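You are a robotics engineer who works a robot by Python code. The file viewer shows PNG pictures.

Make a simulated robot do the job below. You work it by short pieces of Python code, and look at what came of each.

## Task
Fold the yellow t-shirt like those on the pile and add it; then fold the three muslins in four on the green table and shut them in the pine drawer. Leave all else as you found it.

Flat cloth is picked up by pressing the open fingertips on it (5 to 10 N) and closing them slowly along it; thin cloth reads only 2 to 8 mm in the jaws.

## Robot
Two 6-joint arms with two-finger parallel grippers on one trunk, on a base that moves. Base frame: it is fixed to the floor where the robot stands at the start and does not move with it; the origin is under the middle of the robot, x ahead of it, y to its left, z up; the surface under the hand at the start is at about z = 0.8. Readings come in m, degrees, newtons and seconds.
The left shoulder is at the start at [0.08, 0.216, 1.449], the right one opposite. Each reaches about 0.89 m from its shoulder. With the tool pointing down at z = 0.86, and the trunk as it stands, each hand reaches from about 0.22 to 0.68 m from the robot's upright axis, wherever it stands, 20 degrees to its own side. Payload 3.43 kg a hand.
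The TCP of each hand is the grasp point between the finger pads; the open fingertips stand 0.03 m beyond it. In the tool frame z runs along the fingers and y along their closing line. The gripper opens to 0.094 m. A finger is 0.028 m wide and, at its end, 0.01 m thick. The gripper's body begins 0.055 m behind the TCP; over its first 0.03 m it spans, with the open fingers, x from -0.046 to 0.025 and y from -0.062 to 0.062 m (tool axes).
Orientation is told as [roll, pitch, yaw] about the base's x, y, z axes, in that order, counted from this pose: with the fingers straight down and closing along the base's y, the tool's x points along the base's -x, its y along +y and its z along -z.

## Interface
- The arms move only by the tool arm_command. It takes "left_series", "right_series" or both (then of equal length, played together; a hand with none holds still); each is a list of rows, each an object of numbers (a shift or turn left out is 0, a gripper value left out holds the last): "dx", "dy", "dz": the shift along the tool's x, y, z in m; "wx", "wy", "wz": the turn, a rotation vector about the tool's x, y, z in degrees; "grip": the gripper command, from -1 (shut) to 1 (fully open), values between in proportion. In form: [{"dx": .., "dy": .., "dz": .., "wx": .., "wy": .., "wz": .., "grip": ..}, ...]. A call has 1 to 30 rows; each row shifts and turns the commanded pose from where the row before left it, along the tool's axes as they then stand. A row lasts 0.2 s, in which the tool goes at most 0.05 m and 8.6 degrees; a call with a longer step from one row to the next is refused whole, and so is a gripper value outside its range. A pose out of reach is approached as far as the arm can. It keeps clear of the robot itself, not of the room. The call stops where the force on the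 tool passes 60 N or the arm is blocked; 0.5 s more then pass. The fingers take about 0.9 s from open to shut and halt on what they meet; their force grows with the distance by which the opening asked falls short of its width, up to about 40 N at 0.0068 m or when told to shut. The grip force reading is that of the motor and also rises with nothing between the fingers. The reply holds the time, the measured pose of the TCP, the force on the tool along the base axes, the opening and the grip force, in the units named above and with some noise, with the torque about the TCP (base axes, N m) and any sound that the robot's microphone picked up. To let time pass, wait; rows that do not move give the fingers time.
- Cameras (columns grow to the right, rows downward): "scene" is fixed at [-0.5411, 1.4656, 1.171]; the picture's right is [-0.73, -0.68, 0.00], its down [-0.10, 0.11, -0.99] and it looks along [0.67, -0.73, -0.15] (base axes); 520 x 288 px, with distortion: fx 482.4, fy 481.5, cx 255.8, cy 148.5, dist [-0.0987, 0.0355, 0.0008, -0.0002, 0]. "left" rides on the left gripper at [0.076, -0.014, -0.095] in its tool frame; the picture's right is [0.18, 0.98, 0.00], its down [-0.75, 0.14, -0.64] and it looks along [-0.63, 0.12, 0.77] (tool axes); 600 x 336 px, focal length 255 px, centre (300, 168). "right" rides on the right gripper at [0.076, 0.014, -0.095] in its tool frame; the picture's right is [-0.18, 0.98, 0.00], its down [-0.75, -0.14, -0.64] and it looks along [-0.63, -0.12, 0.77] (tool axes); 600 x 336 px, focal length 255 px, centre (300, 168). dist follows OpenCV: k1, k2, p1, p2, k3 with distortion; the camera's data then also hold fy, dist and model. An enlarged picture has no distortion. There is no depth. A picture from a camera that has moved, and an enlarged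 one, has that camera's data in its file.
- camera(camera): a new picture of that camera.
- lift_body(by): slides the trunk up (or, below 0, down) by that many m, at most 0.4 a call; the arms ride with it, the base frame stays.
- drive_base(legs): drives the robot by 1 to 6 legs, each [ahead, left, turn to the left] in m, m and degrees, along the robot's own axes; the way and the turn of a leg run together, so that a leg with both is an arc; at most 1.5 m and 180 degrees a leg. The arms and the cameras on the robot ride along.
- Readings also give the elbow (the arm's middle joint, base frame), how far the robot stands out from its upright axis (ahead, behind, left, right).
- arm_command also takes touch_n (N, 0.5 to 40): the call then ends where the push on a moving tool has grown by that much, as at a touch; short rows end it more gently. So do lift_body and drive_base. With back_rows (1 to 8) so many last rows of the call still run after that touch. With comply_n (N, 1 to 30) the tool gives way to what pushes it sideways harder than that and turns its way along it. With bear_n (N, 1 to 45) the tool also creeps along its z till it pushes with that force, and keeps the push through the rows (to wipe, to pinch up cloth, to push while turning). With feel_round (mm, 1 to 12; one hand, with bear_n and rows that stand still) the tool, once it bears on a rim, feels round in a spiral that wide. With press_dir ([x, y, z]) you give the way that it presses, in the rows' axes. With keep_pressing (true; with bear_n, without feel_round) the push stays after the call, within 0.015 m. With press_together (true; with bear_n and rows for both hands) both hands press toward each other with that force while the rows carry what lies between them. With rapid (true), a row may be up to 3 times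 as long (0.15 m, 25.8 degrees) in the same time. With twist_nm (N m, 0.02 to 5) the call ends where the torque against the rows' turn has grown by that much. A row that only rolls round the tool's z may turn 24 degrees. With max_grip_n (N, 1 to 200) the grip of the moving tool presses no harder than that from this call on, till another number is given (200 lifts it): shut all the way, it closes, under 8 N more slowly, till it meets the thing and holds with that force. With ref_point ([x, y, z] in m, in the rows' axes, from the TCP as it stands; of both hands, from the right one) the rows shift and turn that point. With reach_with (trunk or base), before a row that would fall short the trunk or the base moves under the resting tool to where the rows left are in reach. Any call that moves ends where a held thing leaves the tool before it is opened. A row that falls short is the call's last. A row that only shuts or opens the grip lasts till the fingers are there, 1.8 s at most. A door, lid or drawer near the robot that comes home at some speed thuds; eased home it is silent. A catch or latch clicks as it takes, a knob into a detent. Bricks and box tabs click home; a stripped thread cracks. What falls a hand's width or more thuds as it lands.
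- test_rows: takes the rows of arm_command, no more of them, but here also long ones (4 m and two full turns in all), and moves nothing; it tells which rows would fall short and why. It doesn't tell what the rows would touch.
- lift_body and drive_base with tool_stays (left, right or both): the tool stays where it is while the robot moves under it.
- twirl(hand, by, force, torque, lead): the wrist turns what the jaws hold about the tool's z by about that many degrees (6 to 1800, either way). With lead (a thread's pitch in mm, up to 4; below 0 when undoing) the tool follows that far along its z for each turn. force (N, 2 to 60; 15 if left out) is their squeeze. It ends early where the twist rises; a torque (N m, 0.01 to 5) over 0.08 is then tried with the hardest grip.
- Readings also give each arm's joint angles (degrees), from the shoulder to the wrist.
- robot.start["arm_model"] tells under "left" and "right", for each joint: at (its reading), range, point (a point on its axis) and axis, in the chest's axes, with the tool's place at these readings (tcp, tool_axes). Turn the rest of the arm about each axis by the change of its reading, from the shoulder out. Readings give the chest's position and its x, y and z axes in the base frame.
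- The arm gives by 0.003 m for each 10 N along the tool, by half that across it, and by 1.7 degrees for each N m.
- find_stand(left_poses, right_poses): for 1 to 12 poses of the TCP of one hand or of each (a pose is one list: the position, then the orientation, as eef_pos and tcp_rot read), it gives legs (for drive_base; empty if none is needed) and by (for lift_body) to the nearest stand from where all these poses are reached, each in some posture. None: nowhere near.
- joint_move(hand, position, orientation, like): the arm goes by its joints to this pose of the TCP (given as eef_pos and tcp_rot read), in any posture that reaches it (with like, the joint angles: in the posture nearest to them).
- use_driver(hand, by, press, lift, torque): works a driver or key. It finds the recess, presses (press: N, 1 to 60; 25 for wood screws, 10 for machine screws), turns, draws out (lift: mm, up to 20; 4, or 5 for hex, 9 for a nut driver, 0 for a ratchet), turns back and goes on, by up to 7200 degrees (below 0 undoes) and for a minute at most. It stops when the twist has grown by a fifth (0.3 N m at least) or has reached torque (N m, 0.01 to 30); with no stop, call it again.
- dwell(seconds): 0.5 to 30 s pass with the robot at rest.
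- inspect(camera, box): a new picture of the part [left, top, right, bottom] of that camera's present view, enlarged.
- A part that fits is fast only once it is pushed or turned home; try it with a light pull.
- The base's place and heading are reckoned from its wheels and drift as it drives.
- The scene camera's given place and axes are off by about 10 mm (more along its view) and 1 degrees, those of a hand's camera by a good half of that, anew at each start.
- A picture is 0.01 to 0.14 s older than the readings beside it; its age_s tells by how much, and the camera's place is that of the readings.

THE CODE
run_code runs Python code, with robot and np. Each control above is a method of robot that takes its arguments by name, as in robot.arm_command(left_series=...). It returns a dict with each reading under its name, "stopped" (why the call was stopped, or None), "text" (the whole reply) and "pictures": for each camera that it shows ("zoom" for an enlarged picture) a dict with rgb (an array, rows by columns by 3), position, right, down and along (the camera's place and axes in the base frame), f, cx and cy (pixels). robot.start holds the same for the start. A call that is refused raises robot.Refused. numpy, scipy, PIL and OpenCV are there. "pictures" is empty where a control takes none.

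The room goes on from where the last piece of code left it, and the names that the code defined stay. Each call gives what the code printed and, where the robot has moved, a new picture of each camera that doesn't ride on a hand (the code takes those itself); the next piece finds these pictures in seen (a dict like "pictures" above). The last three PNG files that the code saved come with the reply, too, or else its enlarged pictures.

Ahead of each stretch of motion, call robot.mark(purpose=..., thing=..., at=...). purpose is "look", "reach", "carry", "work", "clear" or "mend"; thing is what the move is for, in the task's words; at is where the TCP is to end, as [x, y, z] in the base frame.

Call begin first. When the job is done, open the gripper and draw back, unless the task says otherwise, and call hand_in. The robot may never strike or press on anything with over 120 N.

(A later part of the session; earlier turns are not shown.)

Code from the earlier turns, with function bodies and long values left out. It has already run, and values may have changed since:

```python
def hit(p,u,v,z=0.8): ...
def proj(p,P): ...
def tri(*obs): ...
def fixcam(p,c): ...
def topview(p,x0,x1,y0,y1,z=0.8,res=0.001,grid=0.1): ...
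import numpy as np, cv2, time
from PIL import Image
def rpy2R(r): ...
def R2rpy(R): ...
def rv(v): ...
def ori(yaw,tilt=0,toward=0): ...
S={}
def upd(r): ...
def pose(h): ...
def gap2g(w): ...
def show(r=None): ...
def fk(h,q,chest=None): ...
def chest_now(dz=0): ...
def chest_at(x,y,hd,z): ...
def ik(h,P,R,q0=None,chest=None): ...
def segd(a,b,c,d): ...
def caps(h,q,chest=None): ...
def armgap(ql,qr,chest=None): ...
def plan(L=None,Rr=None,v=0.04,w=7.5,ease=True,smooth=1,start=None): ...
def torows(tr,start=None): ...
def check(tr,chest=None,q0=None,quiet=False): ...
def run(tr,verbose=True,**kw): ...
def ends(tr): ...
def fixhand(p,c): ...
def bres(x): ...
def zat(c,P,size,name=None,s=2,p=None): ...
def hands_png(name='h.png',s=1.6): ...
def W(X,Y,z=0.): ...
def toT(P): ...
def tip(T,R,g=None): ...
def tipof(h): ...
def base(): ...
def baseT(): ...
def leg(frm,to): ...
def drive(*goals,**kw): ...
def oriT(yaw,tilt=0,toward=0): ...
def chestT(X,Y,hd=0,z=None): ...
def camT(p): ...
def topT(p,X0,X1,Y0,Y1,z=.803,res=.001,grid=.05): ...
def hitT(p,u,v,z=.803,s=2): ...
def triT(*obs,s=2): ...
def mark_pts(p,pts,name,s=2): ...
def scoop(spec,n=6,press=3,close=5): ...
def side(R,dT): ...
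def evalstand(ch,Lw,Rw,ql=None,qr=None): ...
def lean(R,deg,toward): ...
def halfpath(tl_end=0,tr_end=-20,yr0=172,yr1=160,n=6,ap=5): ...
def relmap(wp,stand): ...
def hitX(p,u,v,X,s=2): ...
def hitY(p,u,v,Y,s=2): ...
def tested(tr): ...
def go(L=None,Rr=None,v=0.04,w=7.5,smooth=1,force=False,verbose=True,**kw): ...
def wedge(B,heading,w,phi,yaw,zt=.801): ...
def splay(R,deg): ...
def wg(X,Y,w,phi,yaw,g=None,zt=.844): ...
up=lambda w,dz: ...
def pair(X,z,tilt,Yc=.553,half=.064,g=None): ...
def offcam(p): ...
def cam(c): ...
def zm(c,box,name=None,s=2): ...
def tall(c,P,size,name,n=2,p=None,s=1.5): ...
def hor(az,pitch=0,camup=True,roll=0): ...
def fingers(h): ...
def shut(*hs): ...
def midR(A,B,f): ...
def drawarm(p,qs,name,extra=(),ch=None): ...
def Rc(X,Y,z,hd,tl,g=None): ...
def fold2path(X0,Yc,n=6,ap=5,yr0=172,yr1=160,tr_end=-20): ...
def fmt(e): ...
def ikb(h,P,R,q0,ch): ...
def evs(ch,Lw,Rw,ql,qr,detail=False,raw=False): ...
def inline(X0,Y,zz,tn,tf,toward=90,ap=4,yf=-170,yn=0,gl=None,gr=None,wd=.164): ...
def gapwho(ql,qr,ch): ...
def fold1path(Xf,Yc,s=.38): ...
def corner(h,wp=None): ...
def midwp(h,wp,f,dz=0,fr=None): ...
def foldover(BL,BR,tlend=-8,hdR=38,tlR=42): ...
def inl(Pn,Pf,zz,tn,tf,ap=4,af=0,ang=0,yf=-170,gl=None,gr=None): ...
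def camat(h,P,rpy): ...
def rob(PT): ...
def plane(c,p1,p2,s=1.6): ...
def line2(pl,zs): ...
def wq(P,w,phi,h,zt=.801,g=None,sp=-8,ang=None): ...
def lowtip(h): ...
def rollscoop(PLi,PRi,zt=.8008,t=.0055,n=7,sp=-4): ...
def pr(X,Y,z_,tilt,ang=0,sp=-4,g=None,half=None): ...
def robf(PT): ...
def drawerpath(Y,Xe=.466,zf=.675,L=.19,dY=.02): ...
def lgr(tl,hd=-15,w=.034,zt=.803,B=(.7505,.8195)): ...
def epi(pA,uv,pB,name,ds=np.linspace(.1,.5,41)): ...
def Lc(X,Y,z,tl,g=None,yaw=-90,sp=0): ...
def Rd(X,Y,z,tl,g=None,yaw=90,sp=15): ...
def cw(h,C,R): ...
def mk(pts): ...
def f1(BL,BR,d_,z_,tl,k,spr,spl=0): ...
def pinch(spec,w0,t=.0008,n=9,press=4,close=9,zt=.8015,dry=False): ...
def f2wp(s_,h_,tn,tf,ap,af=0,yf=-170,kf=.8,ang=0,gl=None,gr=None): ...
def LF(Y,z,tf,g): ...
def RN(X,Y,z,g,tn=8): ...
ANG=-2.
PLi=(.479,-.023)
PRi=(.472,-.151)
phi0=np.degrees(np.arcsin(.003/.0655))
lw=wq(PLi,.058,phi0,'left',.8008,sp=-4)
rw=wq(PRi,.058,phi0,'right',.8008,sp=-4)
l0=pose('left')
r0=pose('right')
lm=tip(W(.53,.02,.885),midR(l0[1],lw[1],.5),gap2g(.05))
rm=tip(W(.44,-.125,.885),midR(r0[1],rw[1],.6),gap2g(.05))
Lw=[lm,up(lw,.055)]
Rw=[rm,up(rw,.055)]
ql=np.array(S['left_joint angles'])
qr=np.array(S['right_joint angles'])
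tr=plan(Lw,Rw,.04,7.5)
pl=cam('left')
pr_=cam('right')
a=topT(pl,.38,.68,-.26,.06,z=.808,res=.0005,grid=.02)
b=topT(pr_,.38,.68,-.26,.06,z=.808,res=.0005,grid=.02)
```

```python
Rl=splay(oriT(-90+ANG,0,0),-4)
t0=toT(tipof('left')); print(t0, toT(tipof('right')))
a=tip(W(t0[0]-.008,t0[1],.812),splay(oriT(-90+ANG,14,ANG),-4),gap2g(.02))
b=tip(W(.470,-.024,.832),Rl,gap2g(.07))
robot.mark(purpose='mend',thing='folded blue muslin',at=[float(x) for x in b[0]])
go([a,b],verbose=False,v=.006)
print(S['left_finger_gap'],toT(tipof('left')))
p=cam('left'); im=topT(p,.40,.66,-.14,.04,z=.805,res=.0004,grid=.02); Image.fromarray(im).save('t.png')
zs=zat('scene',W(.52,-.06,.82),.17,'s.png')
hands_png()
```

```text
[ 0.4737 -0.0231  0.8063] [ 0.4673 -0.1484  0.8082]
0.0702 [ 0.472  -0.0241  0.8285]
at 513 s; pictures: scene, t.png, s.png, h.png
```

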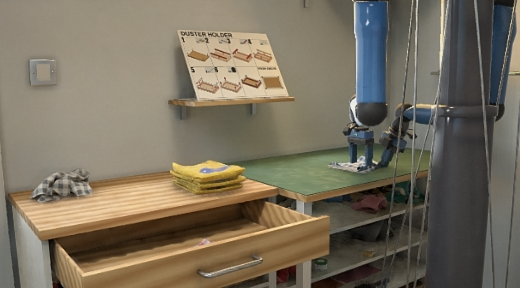

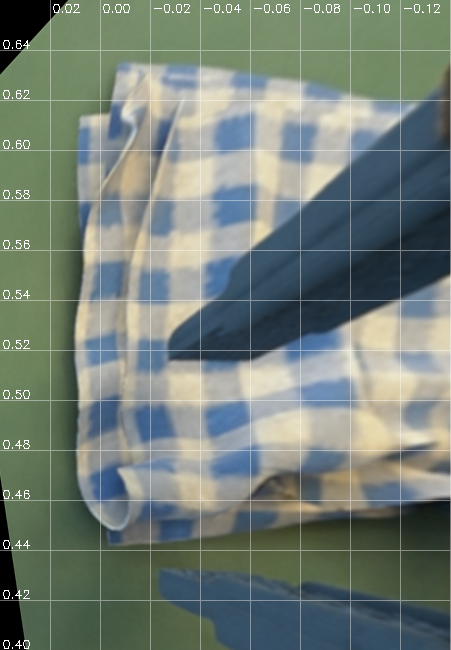

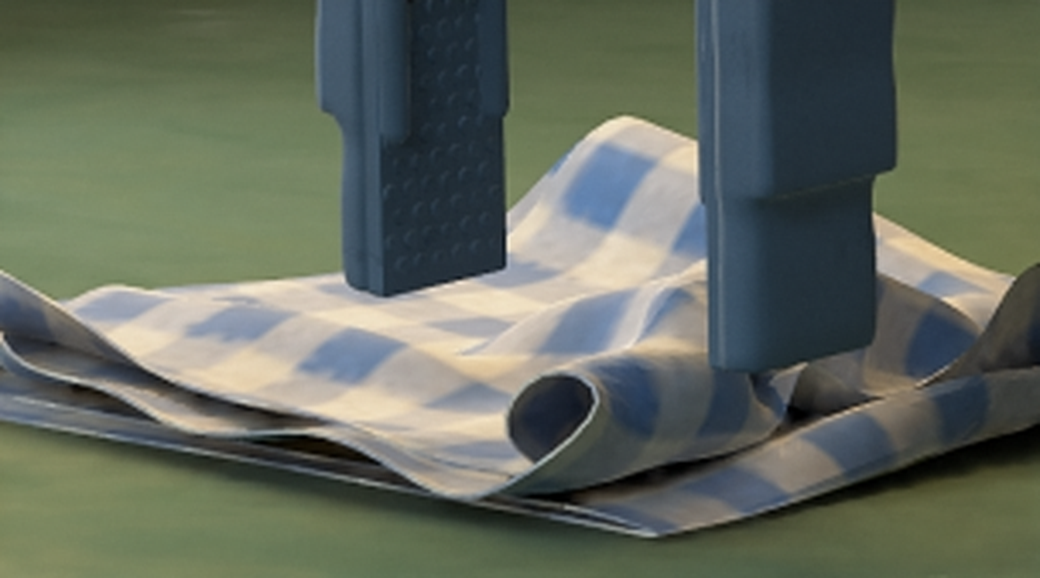

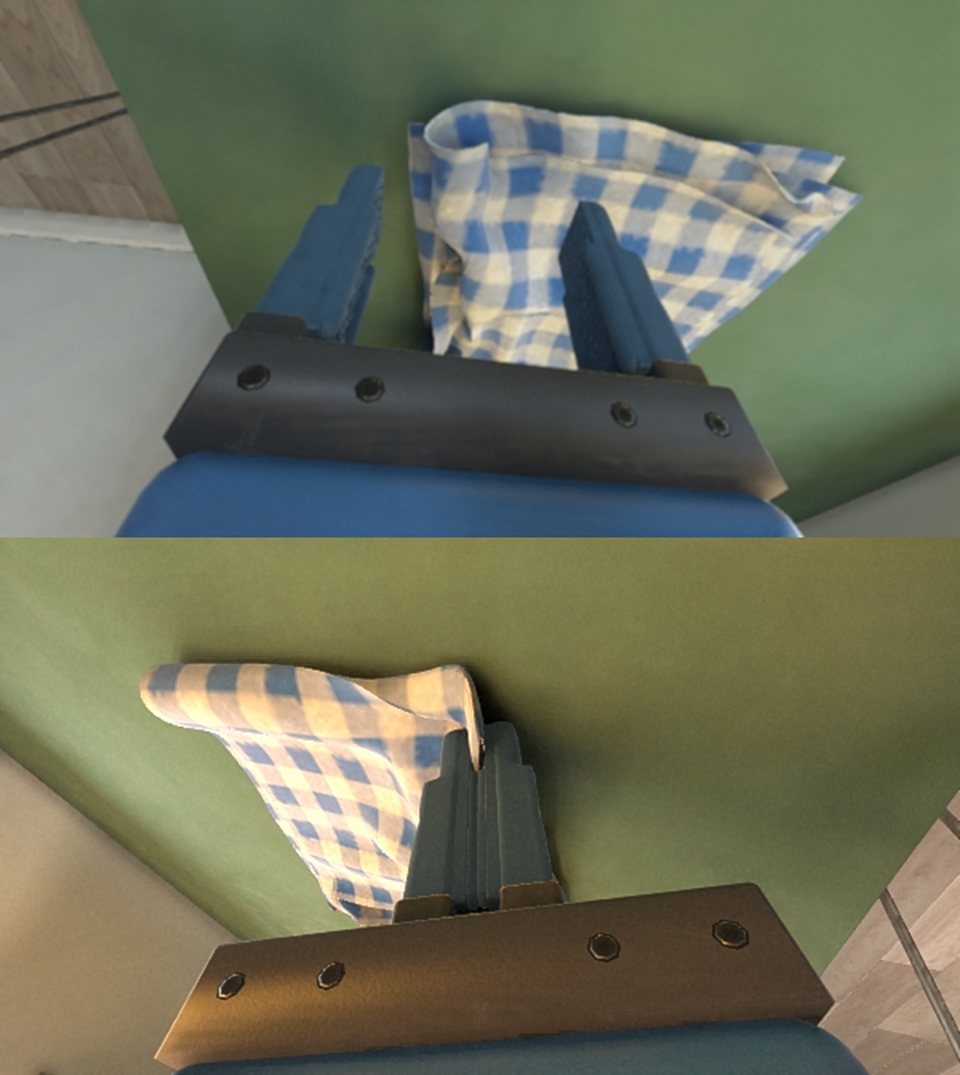

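```python
spec={'left':((.498,-.026),Rl,(1,0))}
tr=pinch(spec,.068,t=.0014,zt=.8028,dry=True)
w=up(tr['left'][0],.003)
robot.mark(purpose='mend',thing='folded blue muslin',at=[float(x) for x in w[0]])
go([w],verbose=False,v=.02)
r=pinch(spec,.068,t=.0014,zt=.8028)
print(toT(tipof('left')),lowtip('left'))
z=zat('left',tipof('left'),.09,'z.png')
zs=zat('scene',W(.52,-.06,.82),.17,'s.png')
hands_png()
```

```text
left [ 0.4837 -0.0992  0.8331] [3.1, -3.8, -100.9] F [-6.1, -1.5, 7.3] gap 0.007 10.6 q [-9.8, -11.6, 0.0, 104.4, 1.2, -88.1, -52.4]
right [ 0.4283 -0.2176  0.8358] [-21.9, -3.8, 81.1] F [-0.2, 6.5, 9.8] gap 0.0031 40.2 q [-37.1, -3.6, 0.0, 94.5, 0.9, -68.9, -82.1]
t 517.3 base [0.0925, 0.0068, -38.9] chest [0.09, 0.0096, 1.4206] out [0.44, 0.41, 0.38, 0.35]
  > left joints allow a turn about the tool's z of: [120.0, -220.0]
  > stops so far: 1
wall 21.6
[ 0.4947 -0.0269  0.8032] [0.8018, 0.8026]
at 517 s; pictures: scene, z.png, s.png, h.png
```

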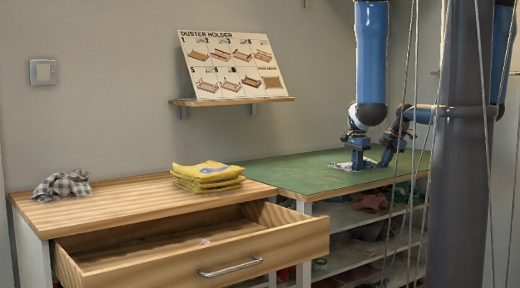

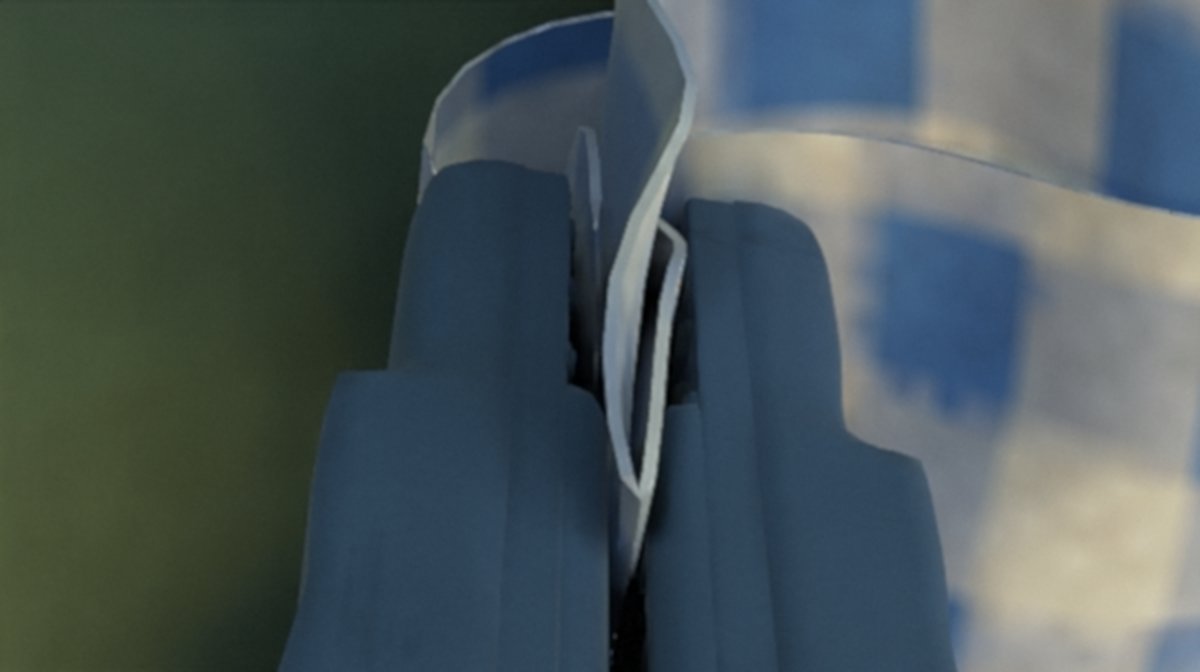

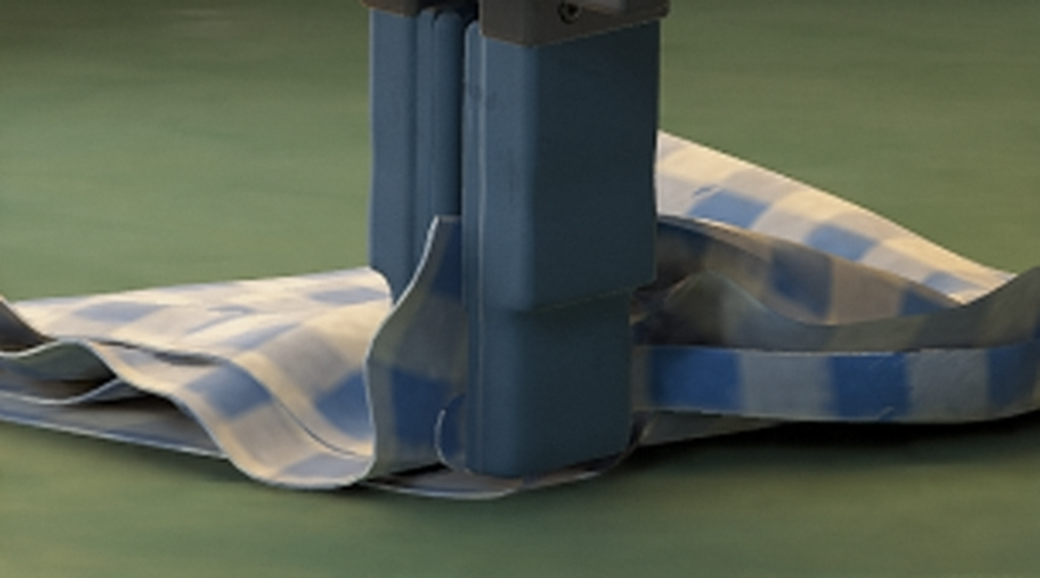

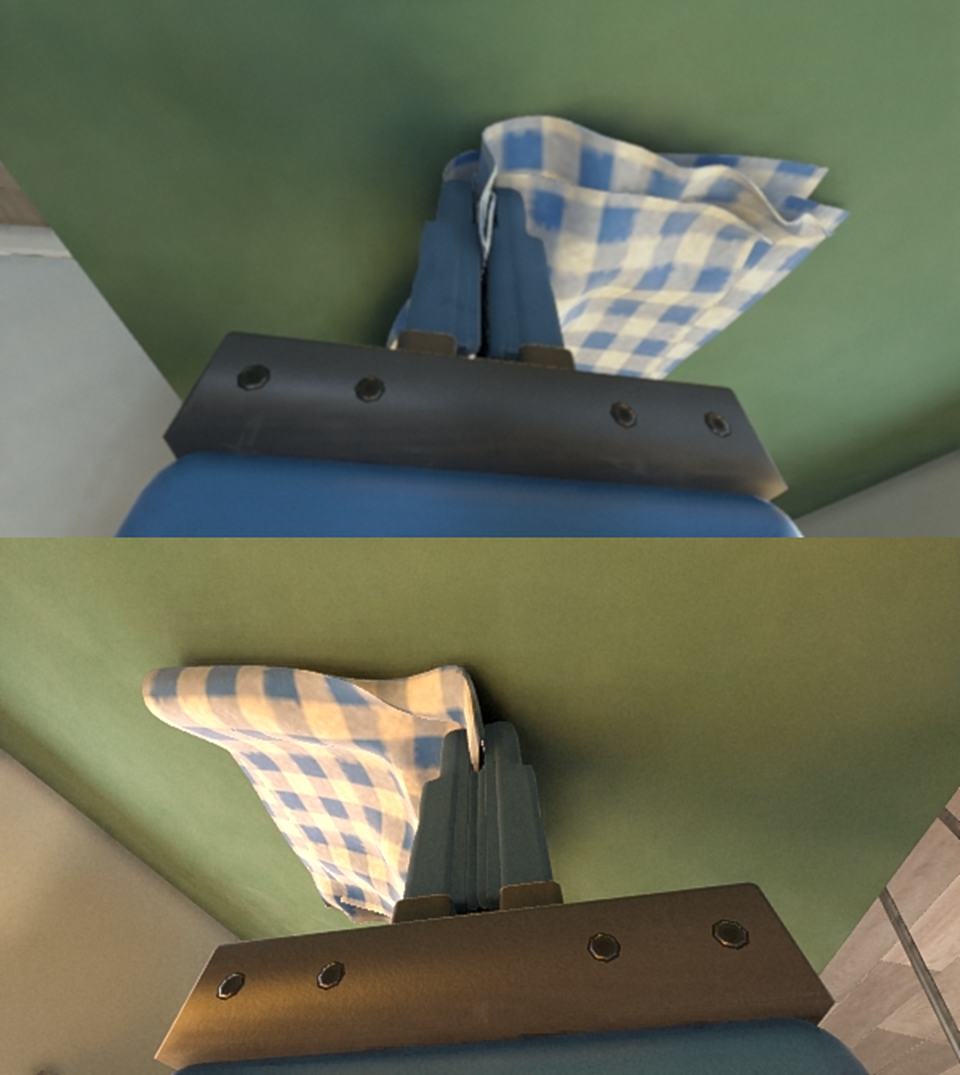

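```python
HALF=.062
def prb(X,Y,z_,tilt,ang=0,dl=(0,0),g=None):
    l,r_=pr(X,Y,z_,tilt,ang,g=g); d=W(dl[0]*np.cos(np.radians(ang)),dl[0]*np.sin(np.radians(ang)),dl[1])
    return (l[0]+d,)+l[1:],r_
YS=.975
STD=(-.05,YS+.02,0)
cp=[relmap(w,STD) for w in prb(.41,YS+.02,1.035,24,0,dl=(0,-.012))]
ws=[prb(.478,-.087,.84,16,-2,dl=(.018,-.004)),prb(.50,-.087,.91,24,-2,dl=(.008,-.01)),prb(.525,-.095,.985,24,-4,dl=(0,-.012)),cp]
ql=np.array(S['left_joint angles']);qr=np.array(S['right_joint angles'])
print(evs(chestT(*baseT()),[w[0] for w in ws],[w[1] for w in ws],ql,qr,detail=True))
robot.mark(purpose='carry',thing='folded blue muslin',at=[float(x) for x in ws[2][0][0]])
shut('left')
r=go([w[0] for w in ws[:3]],[w[1] for w in ws[:3]],v=.025)
zs=zat('scene',W(.53,-.09,.91),.26,'s.png')
hands_png()
```

```text
[[   0.       0.       0.043  -16.     -18.     114.      -8.     -82.     -46.     -37.       1.      97.       2.     -81.     -82.   ]
 [   0.       0.       0.043  -19.     -20.     125.     -15.     -86.     -45.     -37.       1.     108.       0.     -84.     -82.   ]
 [   0.       0.       0.043  -16.     -14.     134.     -13.     -99.     -53.     -36.       8.     114.      -0.     -97.     -81.   ]
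 [   0.       0.       0.043  -26.       2.     128.      -7.    -107.     -68.     -26.       3.     129.      -7.    -109.     -69.   ]]
e[0. 0.] gap0.043@0 elb[114.  97.] wr[-107. -109.] roll[68. 82.]
left [ 0.4838 -0.0992  0.8331] [3.1, -3.8, -100.9] F [-5.8, -1.5, 7.2] gap 0.007 10.3 q [-9.7, -11.6, 0.0, 104.4, 1.2, -88.1, -52.4]
right [ 0.4283 -0.2176  0.836 ] [-21.9, -3.8, 81.1] F [0.0, 6.3, 9.3] gap 0.0031 39.7 q [-37.1, -3.6, 0.0, 94.6, 0.9, -68.9, -82.1]
t 517.7 base [0.0925, 0.0068, -38.9] chest [0.0901, 0.0096, 1.4206] out [0.44, 0.41, 0.38, 0.35]
  > left joints allow a turn about the tool's z of: [120.0, -220.0]
  > stops so far: 1
left rows 9 bad [] err [0. 0.] qmin [-19. -19.   0. 110. -14. -99. -53.] qmax [-13. -13.   0. 133.  -4. -83. -45.] step 5.0 lowest link 0.917
right rows 9 bad [] err [0. 0.] qmin [-37.  -1.   0.  96.   0. -97. -82.] qmax [-36.   8.   0. 113.   1. -76. -81.] step 5.0 lowest link 0.916
arm gap 0.042 at 0
left [ 0.5076 -0.1077  0.9972] [24.3, -3.8, -104.0] F [-1.4, -0.4, 0.1] gap 0.0066 9.4 q [-16.8, -13.7, 0.0, 133.2, -13.3, -98.3, -52.1]
right [ 0.4817 -0.2358  1.0064] [-23.3, -3.5, 78.9] F [-0.2, 0.7, -1.9] gap 0.0027 39.7 q [-35.5, 8.0, 0.0, 112.2, 0.0, -96.6, -81.3]
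t 520.7 base [0.0925, 0.0067, -38.9] chest [0.0927, 0.0079, 1.4206] out [0.49, 0.41, 0.38, 0.35]
  > left joints allow a turn about the tool's z of: [120.0, -220.0]
  > right joints allow a turn about the tool's z of: [250.0, -90.0]
  > stops so far: 1
wall 24.7
at 521 s; pictures: scene, s.png, h.png
```

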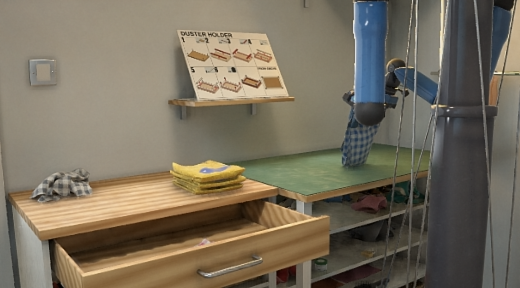

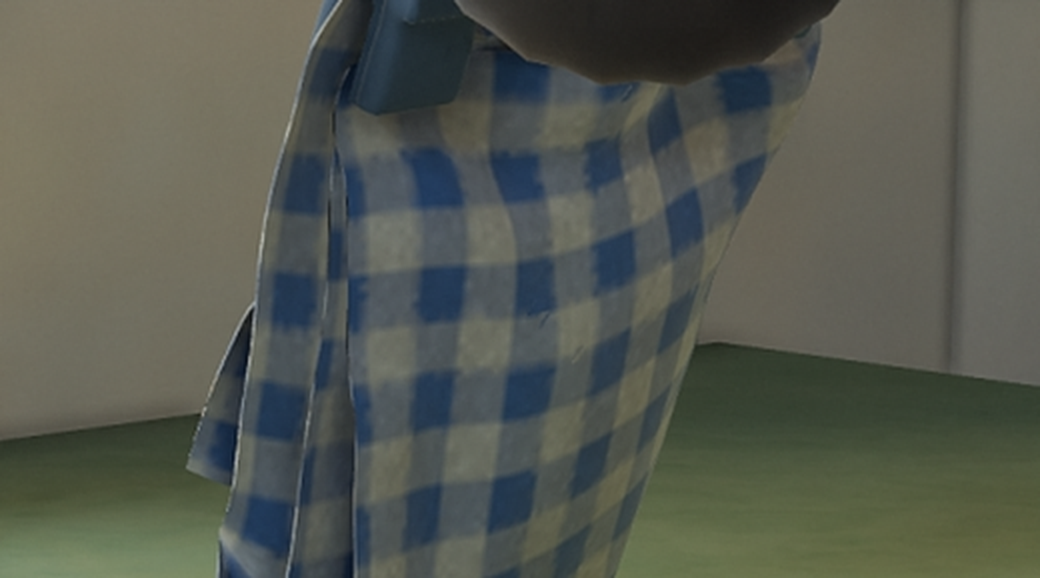

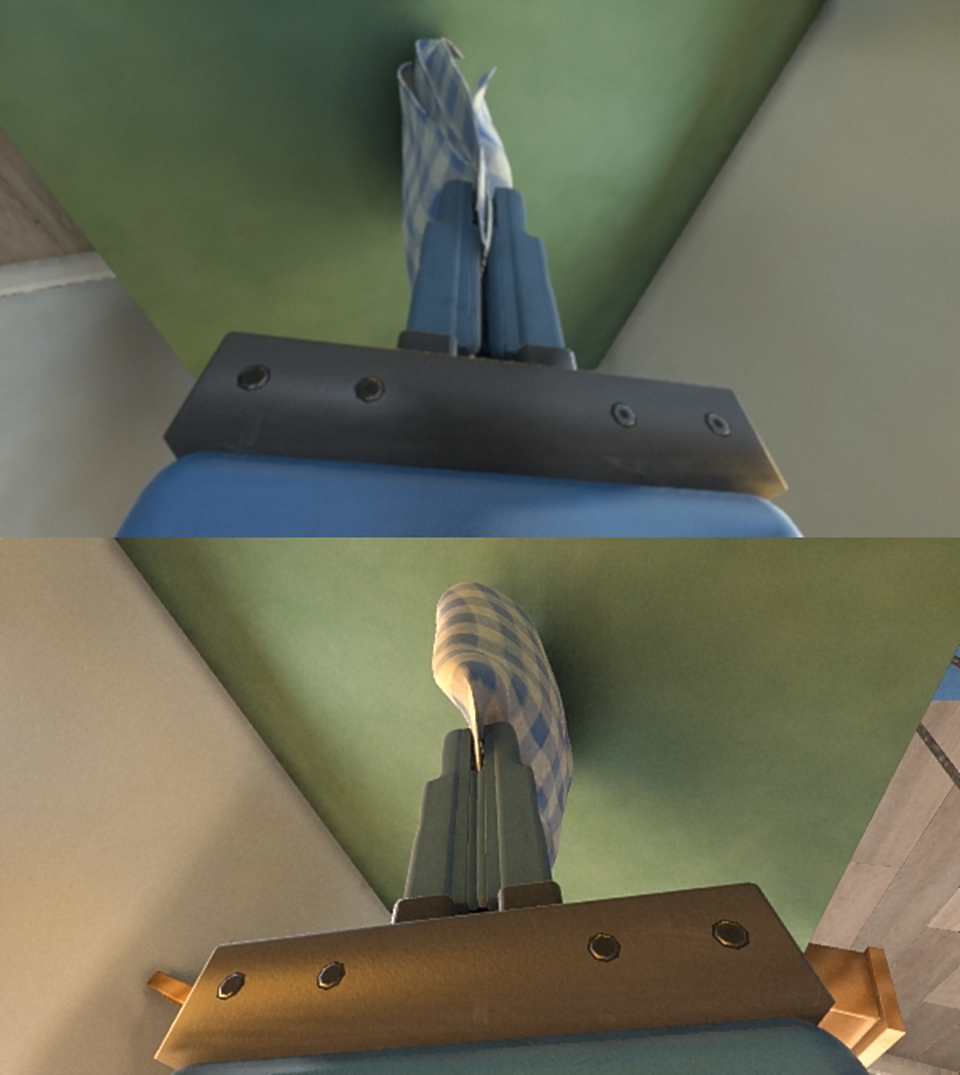

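```python
robot.mark(purpose='carry',thing='folded blue muslin',at=[float(x) for x in W(.41,YS+.02,1.06)])
r=go([cp[0]],[cp[1]],v=.035,verbose=False)
print(S['left_finger_gap'],S['left_finger_force'])
r=drive((-.07,.22,-12),STD); print(r['stopped'])
print(toT(tipof('left')),toT(tipof('right')))
hands_png()
```

```text
0.0066 8.7
left [0.5501 1.0032 1.0498] [24.0, -3.5, -100.5] F [-1.3, -1.7, -0.7] gap 0.0066 9.8 q [-26.1, 2.3, 0.0, 128.0, -6.7, -106.7, -68.7]
right [0.5307 0.8766 1.062 ] [-24.1, -3.7, 82.9] F [-0.5, 0.3, -0.9] gap 0.0027 40.0 q [-25.5, 2.9, 0.0, 129.8, -7.0, -109.1, -68.5]
t 529.7 base [0.0952, 1.0075, -8.1] chest [0.0979, 1.0065, 1.4206] out [0.47, 0.36, 0.38, 0.36]
  > stops so far: 1
baseT [-0.0583  1.0103  0.6   ]
None
[0.4042 1.0728 1.0224] [0.4042 0.9489 1.0347]
at 531 s; pictures: scene, h.png
```

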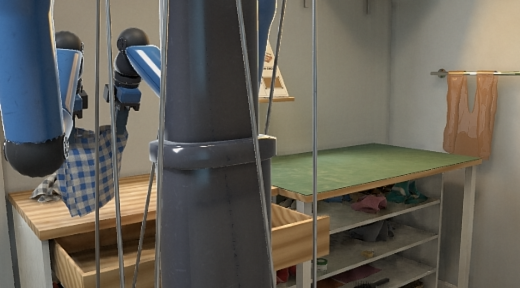

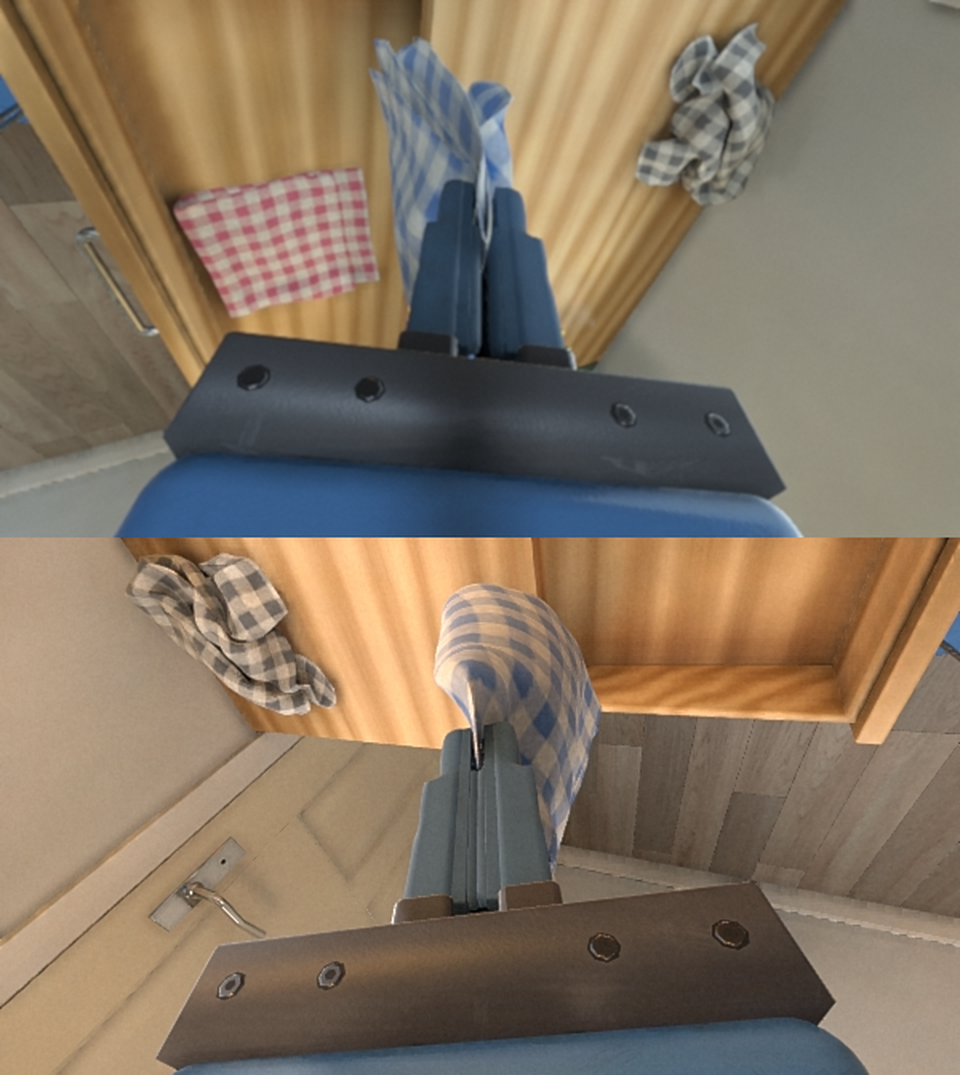

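```python
pl=cam('left');pr_=cam('right')
a=topT(pl,.15,.55,.62,1.18,z=.681,res=.001,grid=.05); b=topT(pr_,.15,.55,.62,1.18,z=.679,res=.001,grid=.05)
c=topT(pl,.12,.95,.62,1.18,z=.80,res=.001,grid=.05); d=topT(pr_,.12,.95,.62,1.18,z=.80,res=.001,grid=.05)
Image.fromarray(np.hstack([a,b])).save('t.png'); Image.fromarray(np.hstack([c,d])).save('t2.png')
zs=tall('scene',W(.41,1.0,.93),.3,'s.png')
```

```text
at 531 s; pictures: t.png, t2.png, s.png
```

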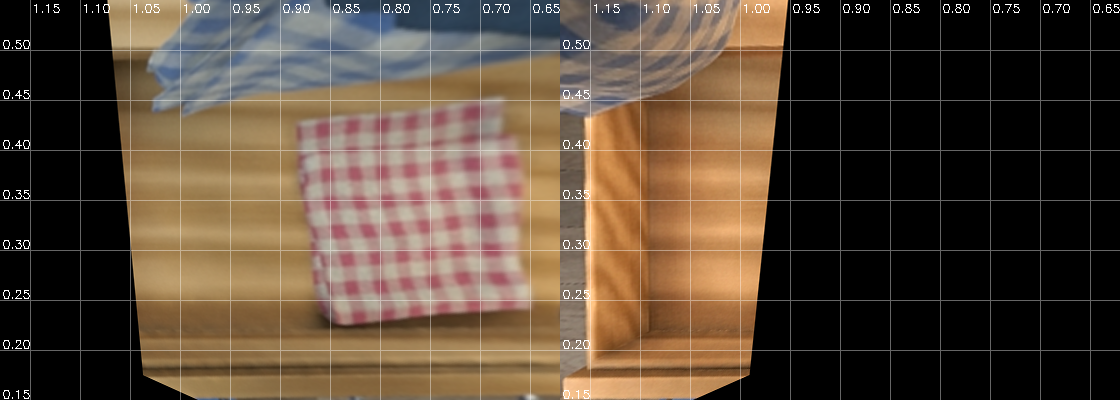

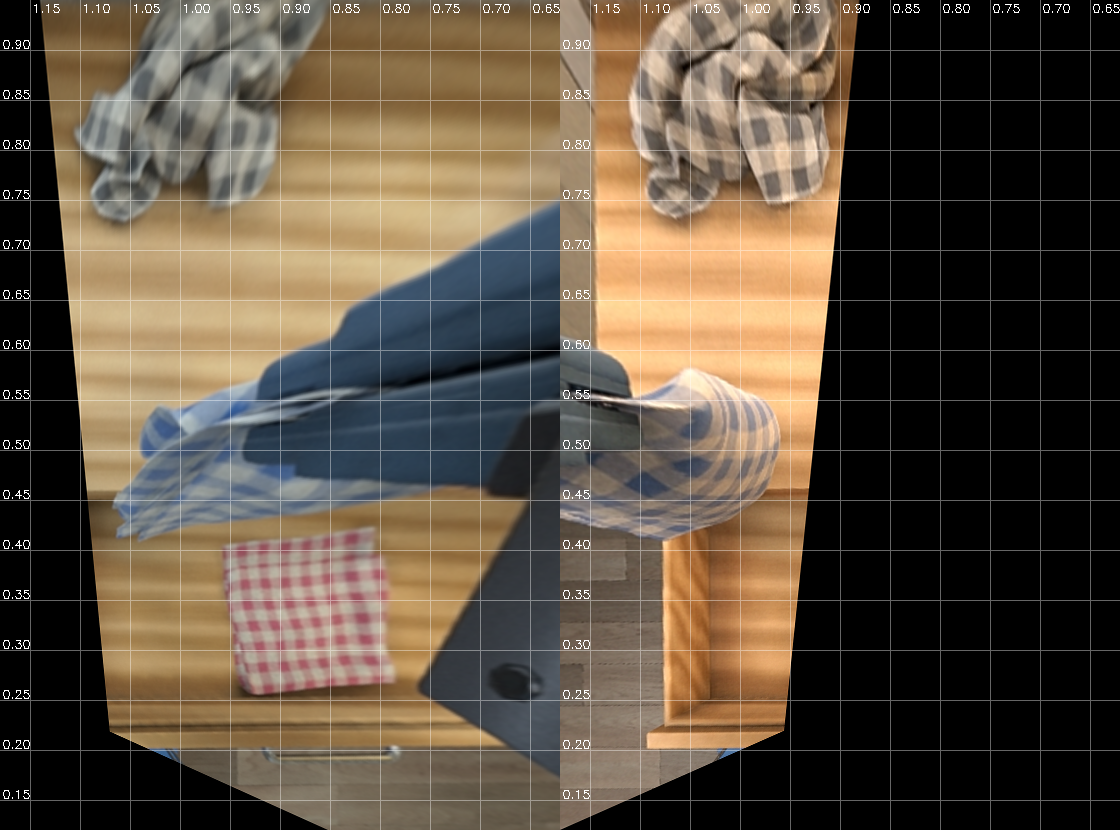

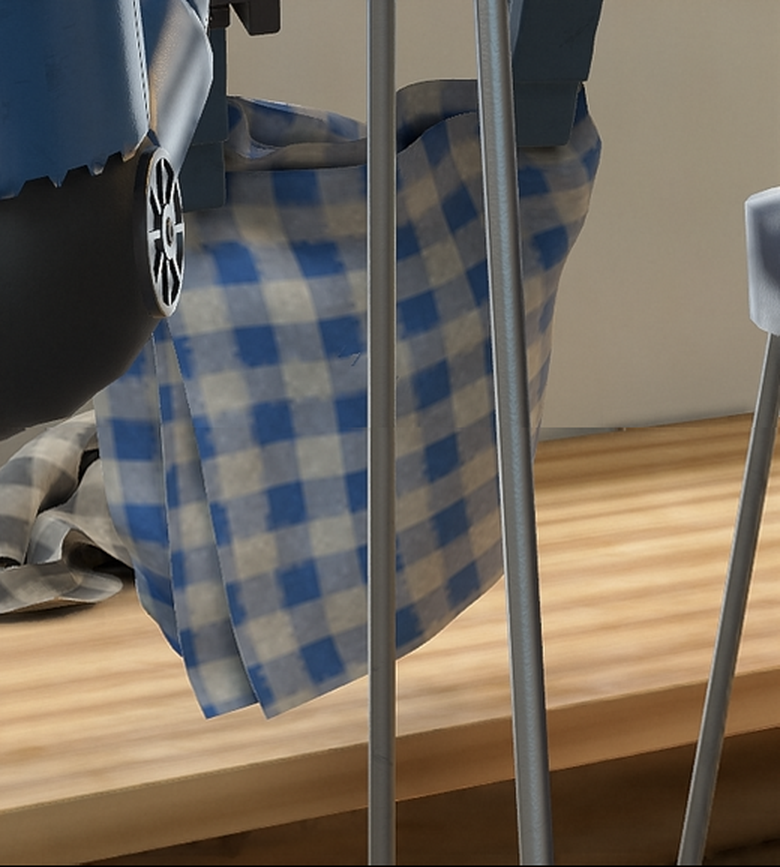

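```python
mark_pts(zs,fingers('left')+fingers('right'),'s.png',s=1.5) if False else None
print(proj(zs,np.array([tipof('left'),tipof('right')]))*1.5)
def tr2(a,b): 
    X,e=tri(a,b); return toT(X).round(3),np.round(e,4)
print(tr2((zs,268/1.5,718/1.5),(pl,372/1.6,70/1.6)), tr2((zs,205/1.5,718/1.5),(pl,378/1.6,40/1.6)))
for uv in [(500,575),(545,420),(598,140),(130,580)]: print(uv,hitX(zs,*uv,.43,s=1.5).round(3),hitX(zs,*uv,.46,s=1.5).round(3))
for uv in [(470,583),(440,620),(550,610)]:
    print([toT(hit(pr_,uv[0]/1.6,(uv[1]-537.6)/1.6,z_)).round(3) for z_ in(.87,.89)])
```

```text
[[172.8865 195.4183]
 [527.5511 130.4671]]
(array([0.407, 1.054, 0.835]), array([0.0014, 0.0014])) (array([0.41 , 1.075, 0.838]), array([0.0012, 0.0012]))
(500, 575) [0.43  0.959 0.867] [0.46  0.949 0.859]
(545, 420) [0.43  0.939 0.923] [0.46  0.928 0.917]
(598, 140) [0.43  0.913 1.026] [0.46  0.901 1.022]
(130, 580) [0.43  1.09  0.886] [0.46  1.082 0.879]
[array([0.483, 0.938, 0.87 ]), array([0.473, 0.932, 0.89 ])]
[array([0.513, 0.962, 0.87 ]), array([0.501, 0.954, 0.89 ])]
[array([0.429, 0.958, 0.87 ]), array([0.423, 0.951, 0.89 ])]
at 531 s; pictures: none, as the robot has not moved
```

```python
pts=[(.378,.985,.985,24,(0,.006)),(.378,.978,.925,24,(0,.008)),(.438,.978,.868,24,(0,.01)),(.425,.979,.842,21,(0,.008)),(.39,.981,.815,15,(.004,.004)),(.335,.983,.772,8,(.012,0)),(.29,.983,.718,3,(.02,0)),(.268,.983,.700,1,(.02,0))]
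ws=[prb(X,Y,z_,t_,0,dl=d) for X,Y,z_,t_,d in pts]
ql=np.array(S['left_joint angles']);qr=np.array(S['right_joint angles'])
print(evs(chestT(*baseT()),[w[0] for w in ws],[w[1] for w in ws],ql,qr,detail=True))
robot.mark(purpose='carry',thing='folded blue muslin',at=[float(x) for x in ws[-1][0][0]])
r=go([w[0] for w in ws[:3]],[w[1] for w in ws[:3]],v=.025)
zs=tall('scene',W(.43,.99,.80),.26,'s.png')
hands_png()
```

```text
[[   0.       0.       0.043  -32.      -2.     126.      -9.    -101.     -63.     -23.      -7.     130.      -6.     -99.     -70.   ]
 [   0.       0.       0.043  -33.      -5.     118.      -9.     -91.     -60.     -21.     -11.     122.      -5.     -88.     -70.   ]
 [   0.       0.       0.043  -28.       2.     101.      -7.     -79.     -63.     -17.      -3.     104.      -3.     -77.     -73.   ]
 [   0.       0.       0.043  -28.       1.      97.      -6.     -78.     -63.     -18.      -4.     101.      -3.     -76.     -72.   ]
 [   0.       0.       0.043  -29.      -0.      94.      -3.     -79.     -62.     -19.      -5.      99.      -1.     -78.     -71.   ]
 [   0.       0.       0.043  -30.      -2.      89.      -0.     -78.     -61.     -21.      -8.      96.       1.     -78.     -69.   ]
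 [   0.       0.       0.043  -31.      -2.      80.       2.     -73.     -60.     -23.     -10.      87.       3.     -73.     -68.   ]
 [   0.       0.       0.043  -33.      -3.      77.       3.     -71.     -59.     -24.     -11.      85.       3.     -71.     -67.   ]]
e[0. 0.] gap0.043@7 elb[77. 85.] wr[-101.  -99.] roll[63. 73.]
left rows 10 bad [] err [0. 0.] qmin [ -33.   -4.    0.  101.   -9. -105.  -67.] qmax [-28.   1.   0. 127.  -7. -79. -60.] step 5.0 lowest link 0.964
right rows 10 bad [] err [0. 0.] qmin [ -25.  -10.    0.  105.   -7. -106.  -73.] qmax [-18.  -1.   0. 130.  -4. -77. -69.] step 5.0 lowest link 0.954
arm gap 0.043 at 1
left [0.5791 0.9666 0.9054] [24.0, -3.6, -100.4] F [-1.5, -1.4, 0.1] gap 0.0066 9.2 q [-28.4, 1.3, 0.0, 101.3, -7.5, -79.6, -63.2]
right [0.5587 0.8399 0.8955] [-24.2, -3.7, 82.9] F [-1.4, 0.7, -0.5] gap 0.0027 39.9 q [-17.8, -3.7, 0.0, 104.9, -3.6, -77.1, -72.5]
t 533.3 base [0.0952, 1.0075, -8.1] chest [0.0978, 1.0077, 1.4206] out [0.51, 0.36, 0.38, 0.36]
  > left joints allow a turn about the tool's z of: [110.0, -230.0]
  > right joints allow a turn about the tool's z of: [240.0, -100.0]
  > stops so far: 1
wall 17.5
at 535 s; pictures: scene, s.png, h.png
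```

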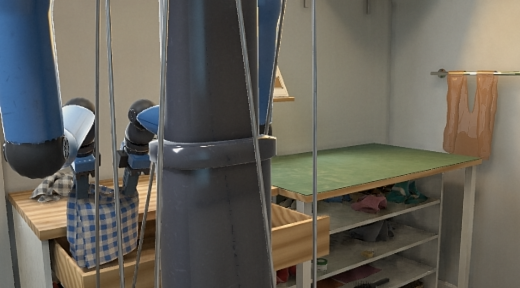

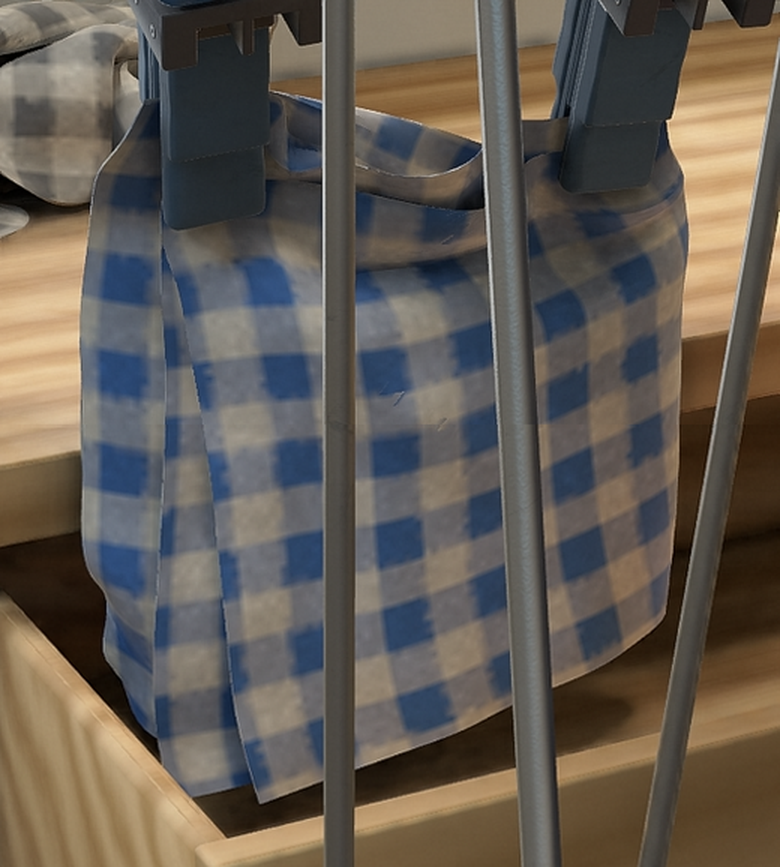

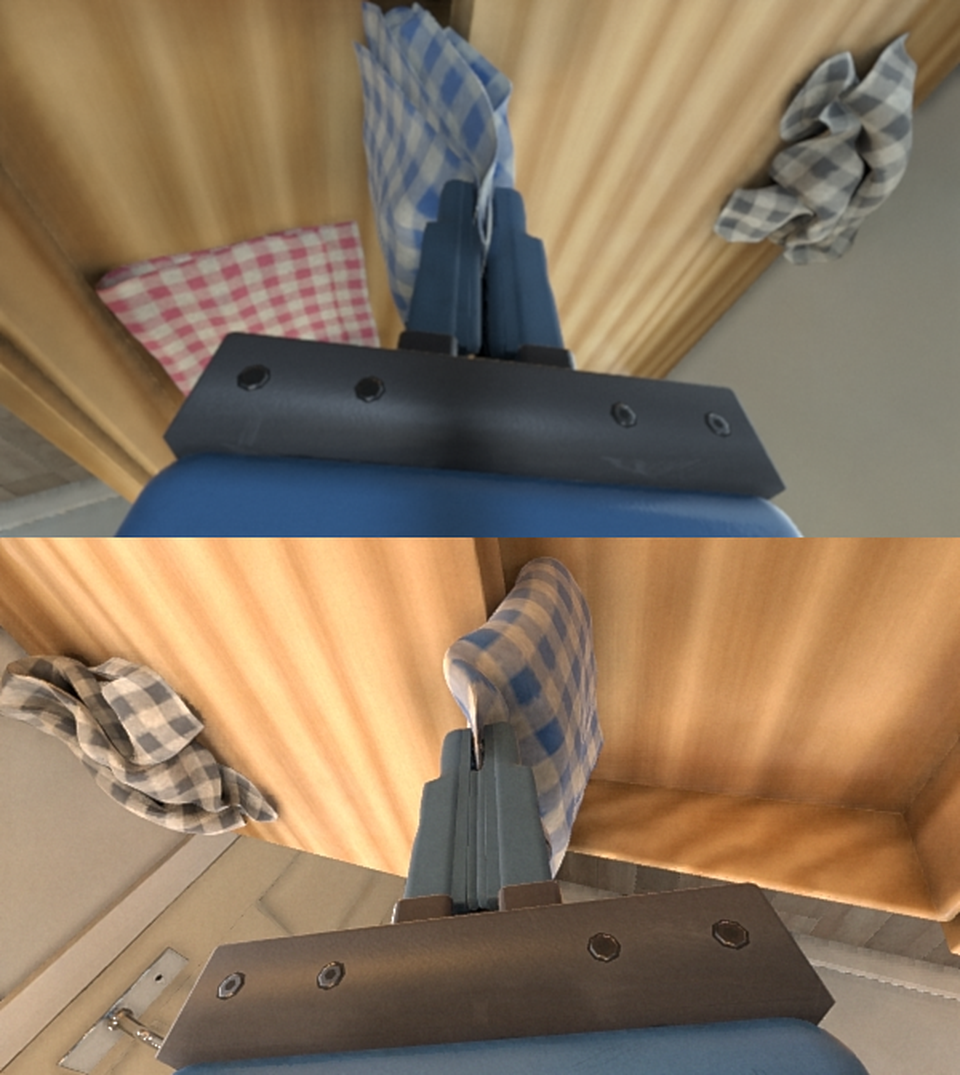

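```python
pl=cam('left');pr_=cam('right')
print(proj(zs,np.array([tipof('left'),tipof('right')]))*1.5)
print(tr2((zs,260/1.5,803/1.5),(pl,357/1.6,45/1.6)), tr2((zs,190/1.5,795/1.5),(pl,365/1.6,3/1.6)))
print(tr2((zs,665/1.5,620/1.5),(pr_,555/1.6,(560-537.6)/1.6)))
print(tr2((zs,260/1.5,803/1.5),(pr_,603/1.6,(745-537.6)/1.6)))
```

```text
[[201.3409 207.9355]
 [600.7673 176.7591]]
(array([0.431, 1.038, 0.691]), array([0.0003, 0.0003])) (array([0.434, 1.061, 0.698]), array([0.0033, 0.0033]))
(array([0.456, 0.896, 0.71 ]), array([0.0002, 0.0002]))
(array([0.43 , 1.038, 0.692]), array([0.0003, 0.0003]))
at 535 s; pictures: none, as the robot has not moved
```

```python
pts=[(.428,.981,.842,21,(0,.013)),(.393,.983,.812,15,(.002,.008)),(.338,.985,.769,8,(.01,.003)),(.295,.985,.718,3,(.016,0)),(.272,.985,.700,1,(.016,0))]
ws=[prb(X,Y,z_,t_,0,dl=d) for X,Y,z_,t_,d in pts]
robot.mark(purpose='carry',thing='folded blue muslin',at=[float(x) for x in ws[-1][0][0]])
r=go([w[0] for w in ws],[w[1] for w in ws],v=.02)
print(toT(tipof('left')),toT(tipof('right')))
hands_png()
```

```text
left rows 13 bad [] err [0. 0.] qmin [-33.  -4.   0.  78.  -6. -79. -63.] qmax [-28.   1.   0.  99.   3. -71. -59.] step 3.0 lowest link 0.798
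right rows 13 bad [] err [0. 0.] qmin [-24. -10.   0.  84.  -3. -78. -72.] qmax [-18.  -4.   0. 102.   3. -71. -66.] step 2.0 lowest link 0.798
arm gap 0.043 at 8
left [0.4422 0.9927 0.7299] [1.0, -4.4, -98.6] F [0.5, -1.2, 0.6] gap 0.0066 8.5 q [-32.6, -3.9, 0.0, 78.1, 3.4, -71.0, -58.8]
right [0.4078 0.8689 0.7303] [-1.0, -3.8, 81.4] F [0.9, 0.2, -0.4] gap 0.0027 40.4 q [-24.1, -10.4, 0.0, 84.5, 3.2, -71.6, -66.3]
t 537.7 base [0.0952, 1.0075, -8.1] chest [0.0979, 1.0077, 1.4206] out [0.39, 0.36, 0.38, 0.36]
  > left joints allow a turn about the tool's z of: [110.0, -230.0]
  > right joints allow a turn about the tool's z of: [230.0, -100.0]
  > stops so far: 1
wall 23.0
[0.2875 1.0459 0.7   ] [0.2722 0.9226 0.7004]
at 538 s; pictures: scene, h.png
```

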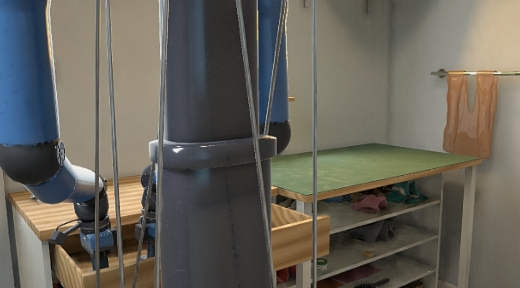

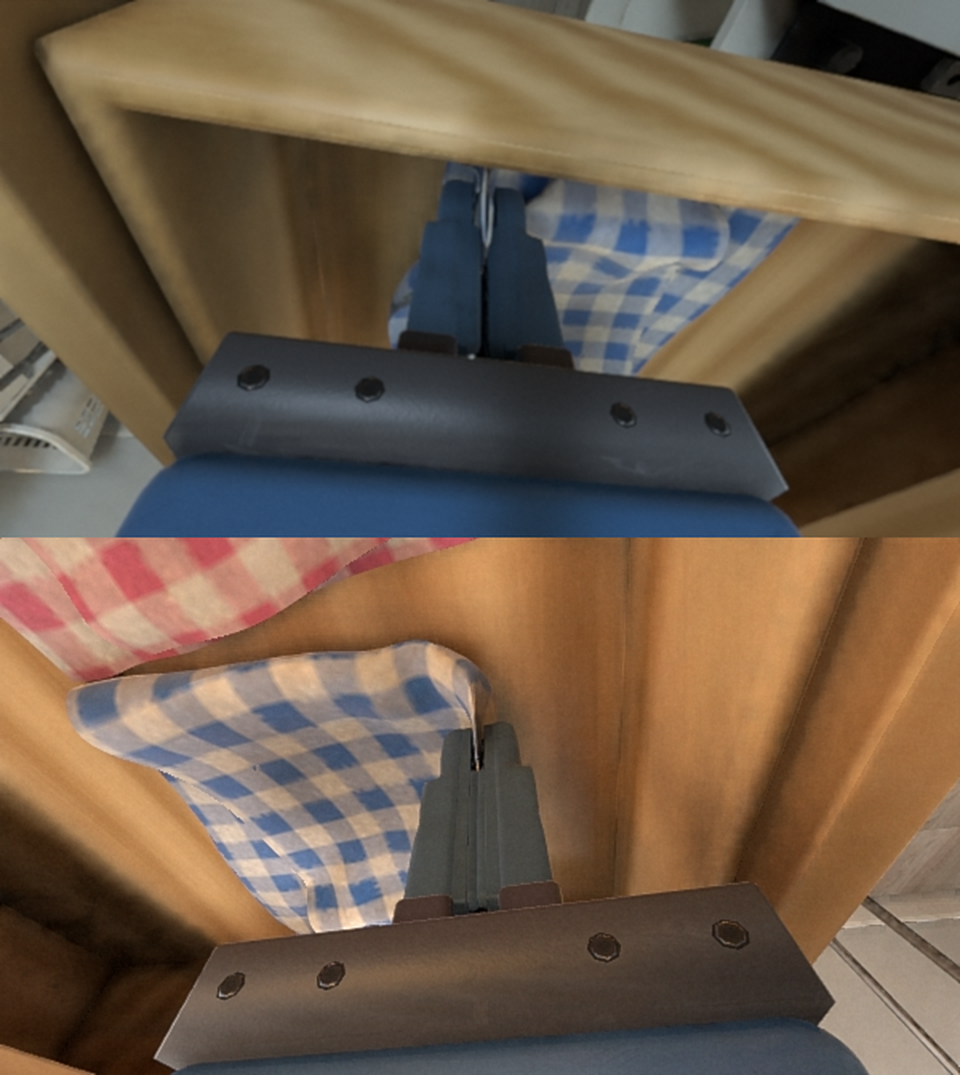

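```python
g=gap2g(.022)
w1=[prb(.271,.985,.700,1,0,dl=(.015,0),g=g),prb(.269,.985,.700,1,0,dl=(.012,0),g=g)]
w2=[prb(.256,.985,.702,1,0,dl=(0,0),g=g),prb(.254,.985,.735,1,0,g=g),prb(.28,.985,.81,4,0,g=gap2g(.03)),prb(.33,.985,.875,10,0,g=gap2g(.04))]
robot.mark(purpose='clear',thing='folded blue muslin',at=[float(x) for x in w2[-1][0][0]])
r=go([w[0] for w in w1],[w[1] for w in w1],v=.002,verbose=False)
print(S['left_finger_gap'],S['right_finger_gap'])
r=go([w2[0][0]],[w2[0][1]],v=.008,verbose=False)
r=go([w[0] for w in w2[1:]],[w[1] for w in w2[1:]],v=.03)
pl=cam('left');pr_=cam('right')
a=topT(pl,.18,.52,.82,1.14,z=.686,res=.0005,grid=.02); b=topT(pr_,.18,.52,.82,1.14,z=.686,res=.0005,grid=.02)
Image.fromarray(np.hstack([a,b])).save('t.png')
hands_png()
```

```text
0.0218 0.0218
left rows 8 bad [] err [0. 0.] qmin [-36. -10.   0.  89.  -2. -95. -59.] qmax [-32.  -6.   0. 112.   3. -76. -55.] step 6.0 lowest link 0.827
right rows 8 bad [] err [0. 0.] qmin [-26. -15.   0.  93.  -0. -95. -68.] qmax [-22. -11.   0. 116.   3. -76. -65.] step 6.0 lowest link 0.826
arm gap 0.042 at 0
left [0.4805 0.9884 0.9035] [9.8, -4.1, -99.3] F [-1.6, -2.2, 0.3] gap 0.0398 0.0 q [-31.7, -6.1, 0.0, 111.6, -1.5, -94.9, -59.3]
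right [0.461  0.8613 0.9051] [-9.9, -3.8, 81.9] F [-1.8, 0.3, -1.4] gap 0.0398 0.1 q [-22.4, -10.4, 0.0, 115.9, -0.3, -94.9, -67.5]
t 542.5 base [0.0952, 1.0075, -8.1] chest [0.0978, 1.0078, 1.4206] out [0.42, 0.36, 0.38, 0.36]
  > left joints allow a turn about the tool's z of: [110.0, -230.0]
  > right joints allow a turn about the tool's z of: [240.0, -100.0]
  > stops so far: 1
wall 6.1
at 542 s; pictures: scene, t.png, h.png
```

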